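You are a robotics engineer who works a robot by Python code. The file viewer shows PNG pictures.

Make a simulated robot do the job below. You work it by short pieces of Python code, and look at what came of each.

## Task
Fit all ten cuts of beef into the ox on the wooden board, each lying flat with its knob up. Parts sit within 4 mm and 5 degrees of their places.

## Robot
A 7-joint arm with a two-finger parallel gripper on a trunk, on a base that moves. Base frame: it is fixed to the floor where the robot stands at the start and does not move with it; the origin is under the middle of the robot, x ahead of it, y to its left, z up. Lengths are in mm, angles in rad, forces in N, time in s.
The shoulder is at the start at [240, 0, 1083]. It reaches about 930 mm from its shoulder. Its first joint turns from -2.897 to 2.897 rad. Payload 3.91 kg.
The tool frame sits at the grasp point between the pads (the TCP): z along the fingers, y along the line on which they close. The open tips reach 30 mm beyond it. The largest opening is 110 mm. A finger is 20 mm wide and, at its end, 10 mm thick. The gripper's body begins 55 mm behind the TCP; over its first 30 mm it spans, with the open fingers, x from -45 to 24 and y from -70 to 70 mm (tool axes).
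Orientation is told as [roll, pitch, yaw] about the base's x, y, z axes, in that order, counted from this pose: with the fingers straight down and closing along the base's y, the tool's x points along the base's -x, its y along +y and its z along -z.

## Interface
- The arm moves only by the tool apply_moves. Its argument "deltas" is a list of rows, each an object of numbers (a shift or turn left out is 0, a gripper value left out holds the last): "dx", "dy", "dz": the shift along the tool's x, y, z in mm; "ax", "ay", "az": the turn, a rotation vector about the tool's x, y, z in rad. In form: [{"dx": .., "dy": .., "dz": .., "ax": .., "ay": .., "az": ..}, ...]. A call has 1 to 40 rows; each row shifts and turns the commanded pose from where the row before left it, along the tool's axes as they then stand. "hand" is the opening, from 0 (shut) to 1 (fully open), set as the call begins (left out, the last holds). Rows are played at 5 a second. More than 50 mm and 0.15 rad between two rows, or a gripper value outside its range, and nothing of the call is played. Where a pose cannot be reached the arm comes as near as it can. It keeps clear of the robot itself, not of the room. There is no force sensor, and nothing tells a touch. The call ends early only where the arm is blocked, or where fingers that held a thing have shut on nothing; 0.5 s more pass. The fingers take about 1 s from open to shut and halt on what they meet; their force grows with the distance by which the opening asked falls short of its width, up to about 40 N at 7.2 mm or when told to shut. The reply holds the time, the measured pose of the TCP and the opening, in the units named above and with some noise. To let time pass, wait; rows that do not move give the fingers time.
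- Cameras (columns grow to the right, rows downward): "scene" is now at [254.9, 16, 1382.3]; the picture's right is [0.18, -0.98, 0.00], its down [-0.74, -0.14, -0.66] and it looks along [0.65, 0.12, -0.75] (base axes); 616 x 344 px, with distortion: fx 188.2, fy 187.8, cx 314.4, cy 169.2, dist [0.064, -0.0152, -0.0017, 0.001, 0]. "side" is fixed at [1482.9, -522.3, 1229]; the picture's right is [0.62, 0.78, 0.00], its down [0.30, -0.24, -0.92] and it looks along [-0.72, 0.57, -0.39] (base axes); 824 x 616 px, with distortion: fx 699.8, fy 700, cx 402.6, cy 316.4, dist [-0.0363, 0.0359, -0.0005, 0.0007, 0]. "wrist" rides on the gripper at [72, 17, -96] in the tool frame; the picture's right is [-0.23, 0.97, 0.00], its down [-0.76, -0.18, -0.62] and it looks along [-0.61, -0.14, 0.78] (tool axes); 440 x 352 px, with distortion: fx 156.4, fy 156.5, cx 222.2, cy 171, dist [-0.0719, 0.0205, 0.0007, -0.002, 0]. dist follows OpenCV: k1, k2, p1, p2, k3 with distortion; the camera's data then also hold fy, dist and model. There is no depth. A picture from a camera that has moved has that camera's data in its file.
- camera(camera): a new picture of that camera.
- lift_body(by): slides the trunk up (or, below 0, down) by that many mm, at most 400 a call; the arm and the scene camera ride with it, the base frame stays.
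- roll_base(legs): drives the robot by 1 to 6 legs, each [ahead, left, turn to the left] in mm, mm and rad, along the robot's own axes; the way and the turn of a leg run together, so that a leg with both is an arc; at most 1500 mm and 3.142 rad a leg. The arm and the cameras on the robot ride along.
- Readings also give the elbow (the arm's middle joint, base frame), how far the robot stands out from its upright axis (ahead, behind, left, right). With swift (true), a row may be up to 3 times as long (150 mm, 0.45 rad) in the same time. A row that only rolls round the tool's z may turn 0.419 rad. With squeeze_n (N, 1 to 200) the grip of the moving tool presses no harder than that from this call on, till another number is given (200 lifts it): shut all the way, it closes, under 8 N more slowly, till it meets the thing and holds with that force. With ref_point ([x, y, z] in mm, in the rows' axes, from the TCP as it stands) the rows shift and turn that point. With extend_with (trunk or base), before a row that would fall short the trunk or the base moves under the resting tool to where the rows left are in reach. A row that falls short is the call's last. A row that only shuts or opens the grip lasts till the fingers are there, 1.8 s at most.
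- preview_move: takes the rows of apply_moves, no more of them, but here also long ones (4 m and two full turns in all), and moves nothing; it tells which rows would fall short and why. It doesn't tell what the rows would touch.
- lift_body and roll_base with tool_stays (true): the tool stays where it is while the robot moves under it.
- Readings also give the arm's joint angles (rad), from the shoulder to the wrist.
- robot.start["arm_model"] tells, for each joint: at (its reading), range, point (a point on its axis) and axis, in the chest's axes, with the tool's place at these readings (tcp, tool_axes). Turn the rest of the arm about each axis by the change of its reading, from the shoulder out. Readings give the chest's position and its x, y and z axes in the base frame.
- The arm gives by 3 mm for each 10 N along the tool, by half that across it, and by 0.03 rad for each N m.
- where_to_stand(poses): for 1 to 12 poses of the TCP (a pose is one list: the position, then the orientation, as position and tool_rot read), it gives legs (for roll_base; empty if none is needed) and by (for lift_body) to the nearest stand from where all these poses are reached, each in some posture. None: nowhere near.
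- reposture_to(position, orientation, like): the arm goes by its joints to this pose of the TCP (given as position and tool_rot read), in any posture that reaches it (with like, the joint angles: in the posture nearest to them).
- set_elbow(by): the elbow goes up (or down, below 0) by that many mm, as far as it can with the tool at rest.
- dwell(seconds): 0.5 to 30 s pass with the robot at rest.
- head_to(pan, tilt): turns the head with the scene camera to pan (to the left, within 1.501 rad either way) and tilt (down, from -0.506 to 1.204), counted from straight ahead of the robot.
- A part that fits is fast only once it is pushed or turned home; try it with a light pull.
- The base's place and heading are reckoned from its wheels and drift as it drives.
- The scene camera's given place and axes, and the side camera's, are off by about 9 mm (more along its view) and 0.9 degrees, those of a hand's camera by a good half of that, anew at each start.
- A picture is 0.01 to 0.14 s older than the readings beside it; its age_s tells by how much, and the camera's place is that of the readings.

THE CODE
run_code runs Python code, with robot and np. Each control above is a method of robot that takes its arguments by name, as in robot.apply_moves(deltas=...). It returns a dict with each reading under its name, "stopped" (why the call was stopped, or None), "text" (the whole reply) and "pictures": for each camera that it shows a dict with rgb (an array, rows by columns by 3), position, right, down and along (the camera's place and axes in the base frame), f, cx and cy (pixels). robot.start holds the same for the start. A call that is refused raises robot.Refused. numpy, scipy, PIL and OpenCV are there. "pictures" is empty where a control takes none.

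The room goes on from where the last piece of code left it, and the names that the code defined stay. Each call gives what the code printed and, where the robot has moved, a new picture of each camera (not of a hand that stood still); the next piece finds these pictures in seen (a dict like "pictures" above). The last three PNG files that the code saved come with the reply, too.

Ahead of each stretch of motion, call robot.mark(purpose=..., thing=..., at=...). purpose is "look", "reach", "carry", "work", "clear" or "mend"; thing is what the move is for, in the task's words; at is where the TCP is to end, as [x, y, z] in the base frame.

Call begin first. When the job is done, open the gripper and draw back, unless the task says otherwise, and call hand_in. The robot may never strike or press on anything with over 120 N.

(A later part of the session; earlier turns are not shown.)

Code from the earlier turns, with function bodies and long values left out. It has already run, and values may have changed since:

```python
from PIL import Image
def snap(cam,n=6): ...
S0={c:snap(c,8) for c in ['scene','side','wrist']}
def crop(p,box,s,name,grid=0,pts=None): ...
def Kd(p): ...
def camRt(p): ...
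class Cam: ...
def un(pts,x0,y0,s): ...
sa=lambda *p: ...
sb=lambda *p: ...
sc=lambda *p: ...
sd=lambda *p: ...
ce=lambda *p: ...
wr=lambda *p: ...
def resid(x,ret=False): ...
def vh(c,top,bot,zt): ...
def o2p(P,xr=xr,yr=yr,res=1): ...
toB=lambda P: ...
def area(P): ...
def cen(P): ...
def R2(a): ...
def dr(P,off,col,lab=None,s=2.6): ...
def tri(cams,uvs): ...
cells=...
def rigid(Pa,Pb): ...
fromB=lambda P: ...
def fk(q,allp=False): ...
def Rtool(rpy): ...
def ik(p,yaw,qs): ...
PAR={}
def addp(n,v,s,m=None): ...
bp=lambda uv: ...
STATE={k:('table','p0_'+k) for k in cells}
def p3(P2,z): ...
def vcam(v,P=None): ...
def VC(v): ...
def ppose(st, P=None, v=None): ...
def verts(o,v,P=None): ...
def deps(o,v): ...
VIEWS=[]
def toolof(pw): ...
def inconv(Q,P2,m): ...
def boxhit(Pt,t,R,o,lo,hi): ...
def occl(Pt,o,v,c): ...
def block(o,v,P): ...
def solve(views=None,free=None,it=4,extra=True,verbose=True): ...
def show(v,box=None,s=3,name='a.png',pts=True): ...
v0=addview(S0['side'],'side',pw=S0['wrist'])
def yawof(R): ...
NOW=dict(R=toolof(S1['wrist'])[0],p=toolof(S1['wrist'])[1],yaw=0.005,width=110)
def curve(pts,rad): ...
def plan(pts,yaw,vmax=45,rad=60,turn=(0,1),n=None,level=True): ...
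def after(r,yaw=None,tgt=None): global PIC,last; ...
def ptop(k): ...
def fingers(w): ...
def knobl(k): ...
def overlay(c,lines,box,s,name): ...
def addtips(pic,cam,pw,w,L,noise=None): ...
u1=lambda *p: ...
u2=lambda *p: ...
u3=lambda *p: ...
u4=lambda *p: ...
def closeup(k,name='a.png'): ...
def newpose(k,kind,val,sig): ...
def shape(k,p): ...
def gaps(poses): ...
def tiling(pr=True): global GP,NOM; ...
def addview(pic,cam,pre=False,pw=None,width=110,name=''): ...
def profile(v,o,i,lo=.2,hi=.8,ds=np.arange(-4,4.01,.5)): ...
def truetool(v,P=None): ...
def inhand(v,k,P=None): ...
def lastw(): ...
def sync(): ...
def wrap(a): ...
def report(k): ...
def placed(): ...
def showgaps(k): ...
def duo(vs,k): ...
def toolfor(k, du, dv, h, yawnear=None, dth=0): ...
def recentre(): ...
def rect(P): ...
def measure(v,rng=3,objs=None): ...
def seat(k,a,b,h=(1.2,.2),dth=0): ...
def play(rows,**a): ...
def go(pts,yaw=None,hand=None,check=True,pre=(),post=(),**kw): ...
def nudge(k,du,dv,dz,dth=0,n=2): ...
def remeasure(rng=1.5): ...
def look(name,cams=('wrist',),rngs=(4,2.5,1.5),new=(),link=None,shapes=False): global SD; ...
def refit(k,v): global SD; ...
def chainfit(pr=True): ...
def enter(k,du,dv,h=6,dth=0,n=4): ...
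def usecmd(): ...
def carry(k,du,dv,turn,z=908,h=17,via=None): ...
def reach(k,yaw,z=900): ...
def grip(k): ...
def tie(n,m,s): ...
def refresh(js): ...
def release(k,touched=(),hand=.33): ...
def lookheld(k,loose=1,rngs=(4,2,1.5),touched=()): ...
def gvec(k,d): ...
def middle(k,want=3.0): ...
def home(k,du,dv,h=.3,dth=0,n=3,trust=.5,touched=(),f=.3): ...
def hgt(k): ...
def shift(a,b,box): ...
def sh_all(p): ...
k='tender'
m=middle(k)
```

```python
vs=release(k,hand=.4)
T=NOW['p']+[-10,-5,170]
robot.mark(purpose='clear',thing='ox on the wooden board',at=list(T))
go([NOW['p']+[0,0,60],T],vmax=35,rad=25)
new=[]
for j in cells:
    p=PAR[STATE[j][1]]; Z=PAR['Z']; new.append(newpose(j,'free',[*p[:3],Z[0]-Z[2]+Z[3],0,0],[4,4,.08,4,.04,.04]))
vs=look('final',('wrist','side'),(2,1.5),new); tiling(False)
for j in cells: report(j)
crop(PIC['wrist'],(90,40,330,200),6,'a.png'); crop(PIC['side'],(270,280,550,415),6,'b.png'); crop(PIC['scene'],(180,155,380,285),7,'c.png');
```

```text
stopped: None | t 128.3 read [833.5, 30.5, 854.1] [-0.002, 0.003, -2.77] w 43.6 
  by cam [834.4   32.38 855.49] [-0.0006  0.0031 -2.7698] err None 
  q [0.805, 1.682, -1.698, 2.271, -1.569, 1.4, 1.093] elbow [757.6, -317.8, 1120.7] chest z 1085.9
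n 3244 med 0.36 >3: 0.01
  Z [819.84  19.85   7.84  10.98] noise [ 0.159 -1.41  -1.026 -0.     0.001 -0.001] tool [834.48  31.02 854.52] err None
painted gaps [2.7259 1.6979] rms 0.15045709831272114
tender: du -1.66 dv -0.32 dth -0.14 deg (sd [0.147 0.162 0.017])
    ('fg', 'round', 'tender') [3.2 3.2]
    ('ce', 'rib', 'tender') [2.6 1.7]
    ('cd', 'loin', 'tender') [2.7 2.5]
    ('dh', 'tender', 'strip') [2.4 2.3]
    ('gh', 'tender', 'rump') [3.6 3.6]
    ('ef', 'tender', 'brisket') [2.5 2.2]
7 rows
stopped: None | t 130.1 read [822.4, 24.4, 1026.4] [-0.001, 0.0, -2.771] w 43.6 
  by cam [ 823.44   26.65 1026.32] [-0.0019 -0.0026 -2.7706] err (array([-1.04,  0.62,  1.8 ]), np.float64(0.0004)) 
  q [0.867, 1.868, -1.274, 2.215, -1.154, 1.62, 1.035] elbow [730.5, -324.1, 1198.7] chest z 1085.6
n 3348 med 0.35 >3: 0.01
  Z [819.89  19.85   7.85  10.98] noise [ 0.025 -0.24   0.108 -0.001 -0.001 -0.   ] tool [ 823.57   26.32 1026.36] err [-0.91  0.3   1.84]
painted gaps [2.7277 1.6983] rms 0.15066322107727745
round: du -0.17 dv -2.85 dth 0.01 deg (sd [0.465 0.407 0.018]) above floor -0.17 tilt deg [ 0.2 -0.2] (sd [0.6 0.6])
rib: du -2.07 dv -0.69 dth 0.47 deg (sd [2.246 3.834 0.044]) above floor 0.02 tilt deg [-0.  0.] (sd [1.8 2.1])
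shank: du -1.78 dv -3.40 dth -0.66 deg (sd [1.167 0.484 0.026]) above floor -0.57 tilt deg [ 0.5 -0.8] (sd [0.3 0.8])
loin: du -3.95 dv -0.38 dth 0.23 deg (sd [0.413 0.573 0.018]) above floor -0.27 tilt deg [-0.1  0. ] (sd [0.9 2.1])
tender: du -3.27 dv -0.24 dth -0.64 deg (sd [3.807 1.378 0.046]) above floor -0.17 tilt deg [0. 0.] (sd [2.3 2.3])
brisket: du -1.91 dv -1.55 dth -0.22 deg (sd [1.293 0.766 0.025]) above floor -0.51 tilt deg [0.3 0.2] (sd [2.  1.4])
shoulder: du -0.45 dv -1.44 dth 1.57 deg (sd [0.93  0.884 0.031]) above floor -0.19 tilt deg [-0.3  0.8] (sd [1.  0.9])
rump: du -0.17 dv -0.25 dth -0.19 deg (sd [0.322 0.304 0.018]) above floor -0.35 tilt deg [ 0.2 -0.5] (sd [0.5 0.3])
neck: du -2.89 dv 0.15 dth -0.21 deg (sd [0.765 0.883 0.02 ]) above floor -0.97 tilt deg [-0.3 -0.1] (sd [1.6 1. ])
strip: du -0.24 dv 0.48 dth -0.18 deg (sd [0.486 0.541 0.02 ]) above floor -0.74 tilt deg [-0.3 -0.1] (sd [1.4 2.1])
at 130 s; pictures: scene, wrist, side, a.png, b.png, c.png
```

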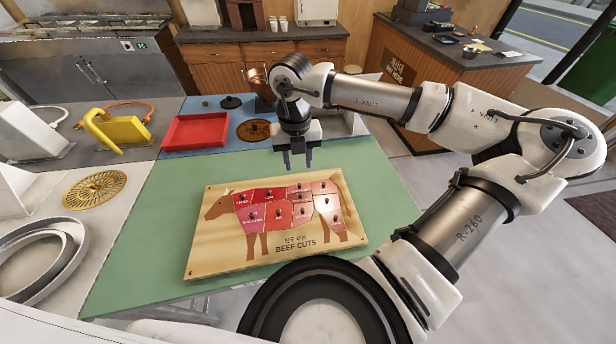

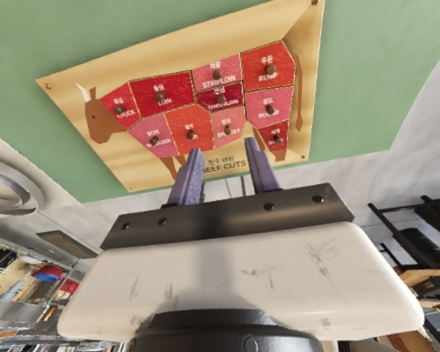

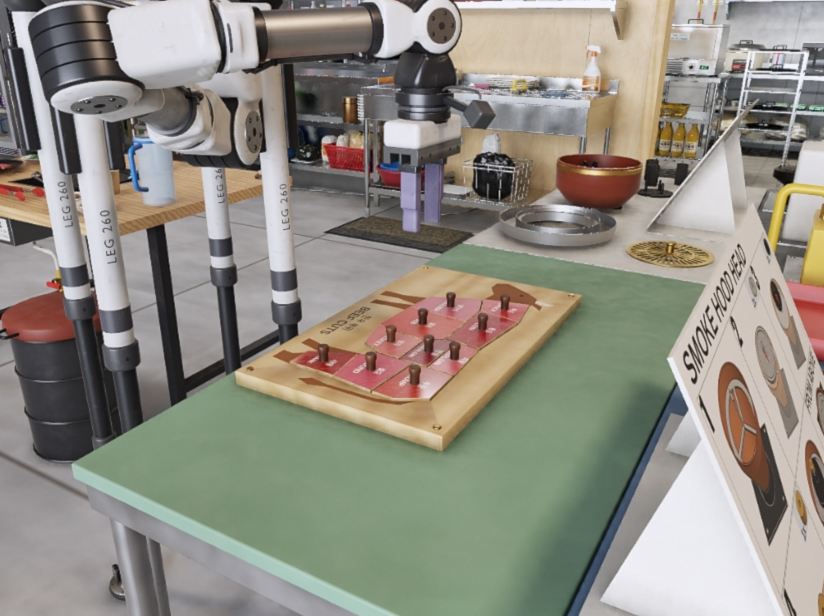

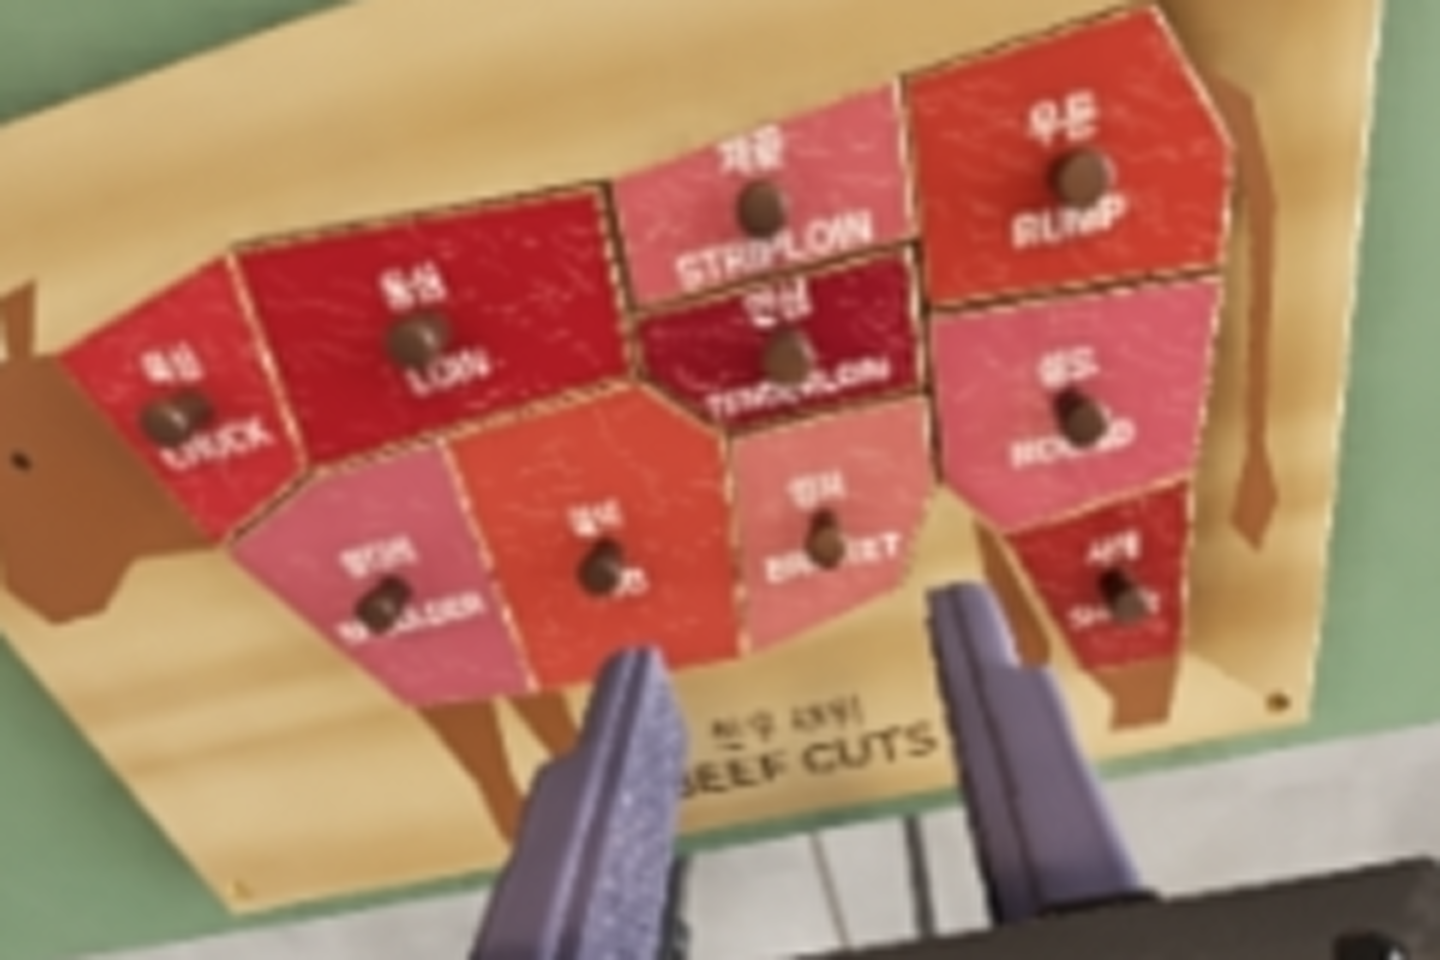

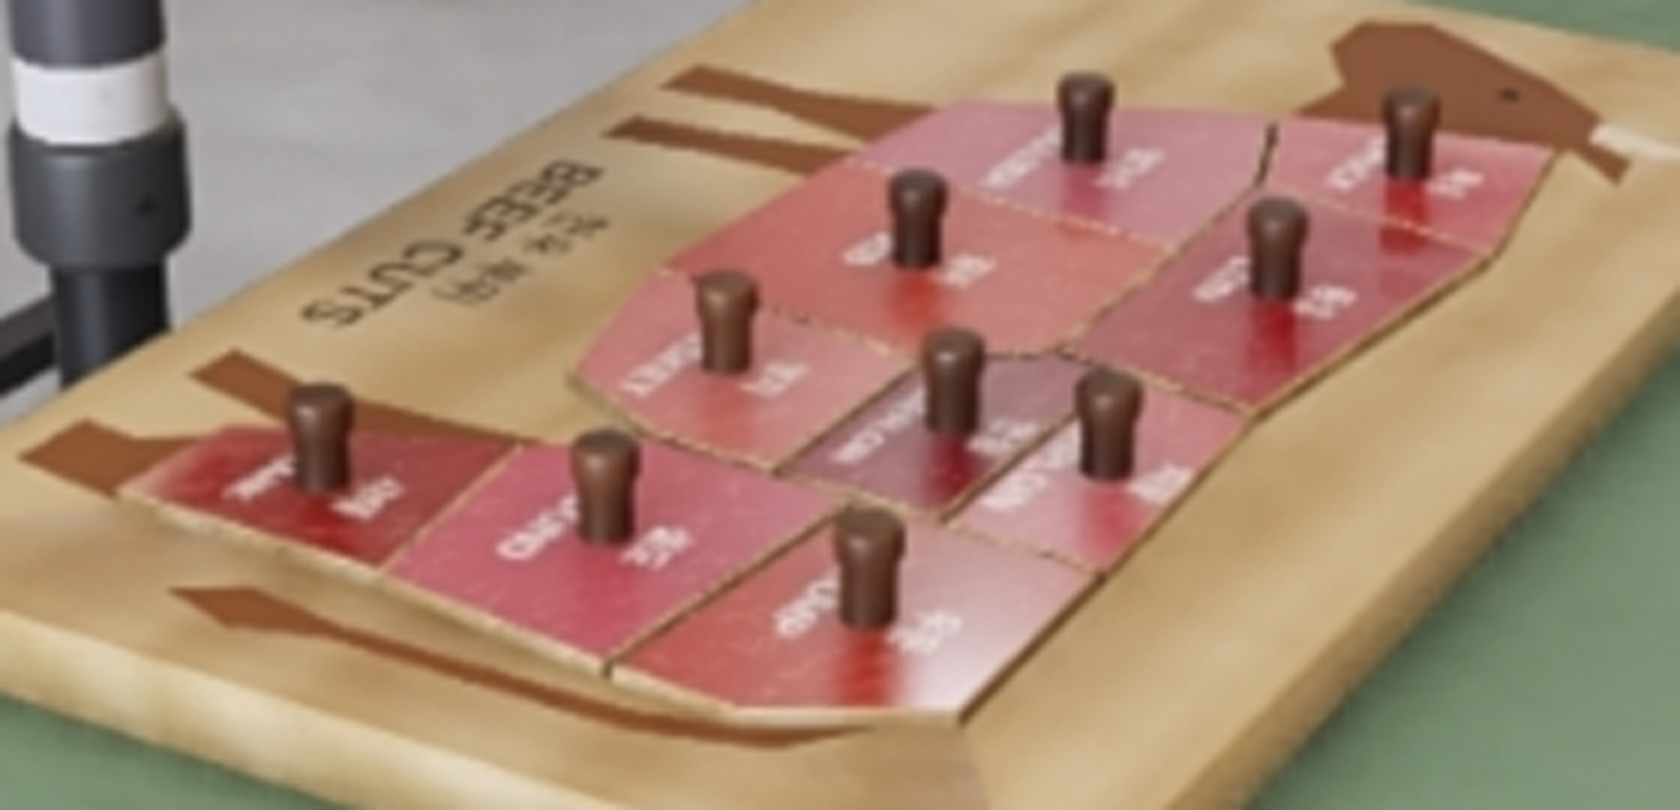

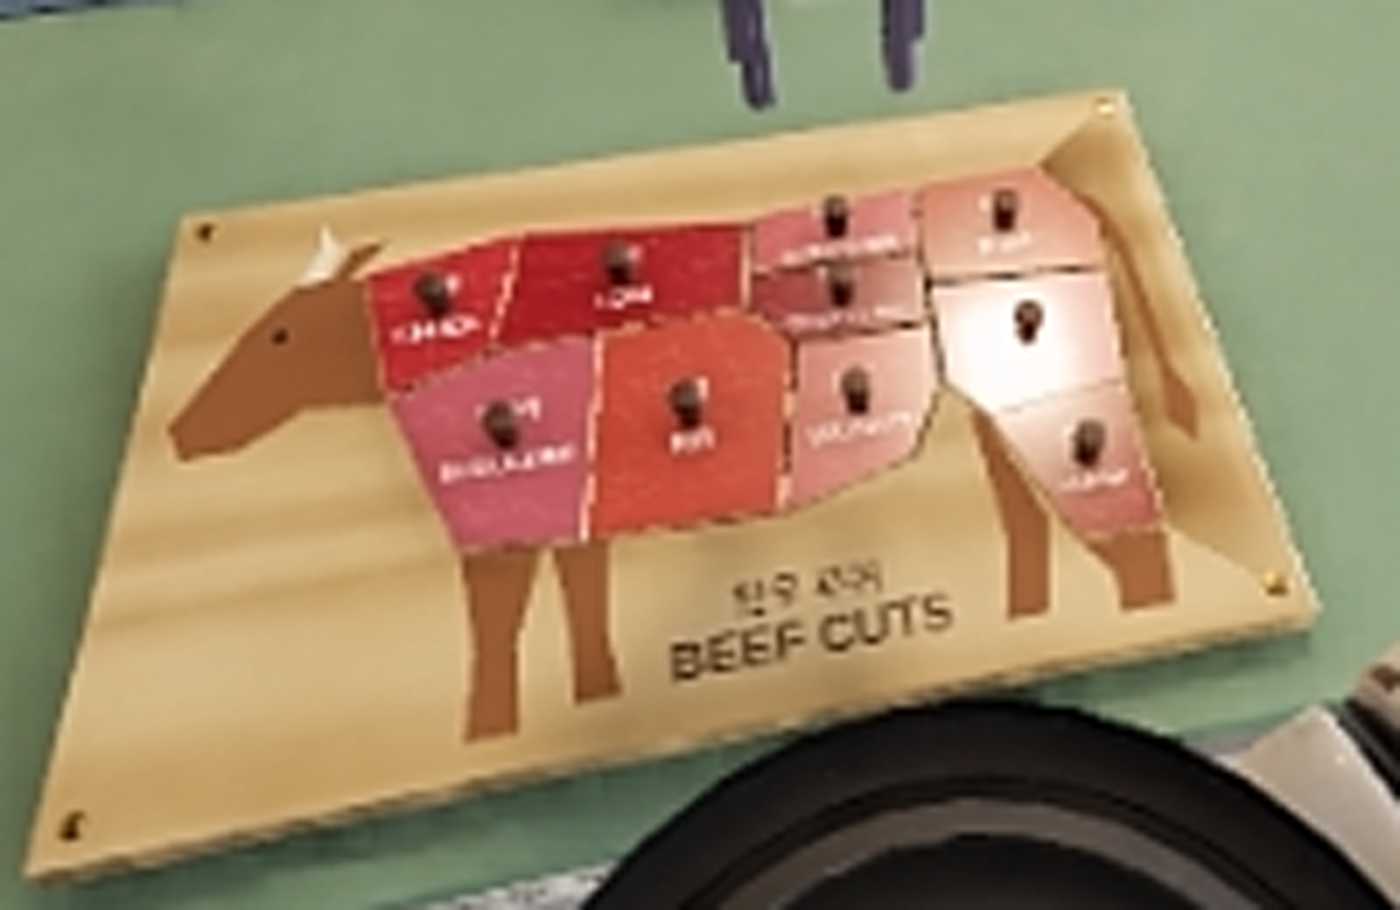

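```python
vr=[v for v in VIEWS if v['name']=='released tender']; fin=dict(STATE)
cs=VC(v0)
for j in cells:
    p=PAR[vr[0]['state'][j][1]]; d=p[:2]-NOM[j][:2]; u=cs.proj(np.r_[p[:2],834]).astype(int); b=(u[0]-11,u[1]-14,u[0]+11,u[1]+14)
    try: s=shift(vr[1]['pic'],PIC['side'],b).round(2)
    except Exception: s='hidden before'
    print(j.ljust(9),'off %.1f mm, %.1f deg'%(np.linalg.norm(d),np.degrees(wrap(p[2]-NOM[j][2]))),' knob shift px since:',s)
vq=[v for v in VIEWS if v['name']=='released strip'][1]; u=cs.proj(np.r_[NOM['rib'][:2],834]).astype(int); print('rib',shift(vq['pic'],PIC['side'],(u[0]-11,u[1]-14,u[0]+11,u[1]+14)).round(2))
Image.fromarray(np.hstack([S0['side']['rgb'],PIC['side']['rgb']])).save('a.png')
```

```text
round     off 2.1 mm, 0.0 deg  knob shift px since: [-0.01  0.05]
rib       off 2.3 mm, 0.3 deg  knob shift px since: [0.35 2.03]
shank     off 1.6 mm, 0.1 deg  knob shift px since: [-0.01 -0.01]
loin      off 2.9 mm, 0.3 deg  knob shift px since: [ 0.01 -0.02]
tender    off 1.7 mm, -0.1 deg  knob shift px since: [0.74 0.09]
brisket   off 2.2 mm, -0.4 deg  knob shift px since: [-0.16 -0.07]
shoulder  off 1.2 mm, 0.1 deg  knob shift px since: [0.01 0.04]
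rump      off 0.5 mm, -0.1 deg  knob shift px since: [-0.05 -0.21]
neck      off 2.0 mm, 0.1 deg  knob shift px since: [-0.01  0.01]
strip     off 0.8 mm, -0.1 deg  knob shift px since: [-0.01  0.19]
rib [ 0.02 -0.18]
at 130 s; pictures: a.png
```

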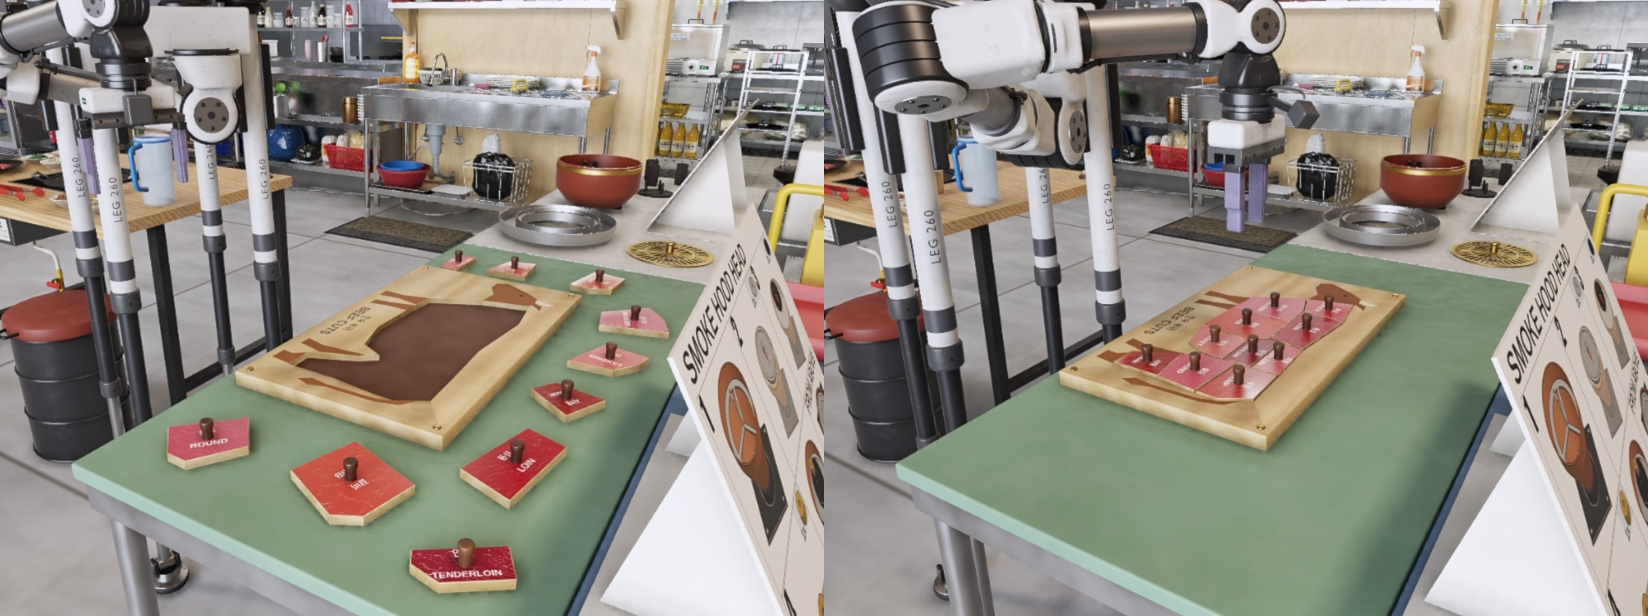

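Request:
hand_in()

```text
Handed in.
```

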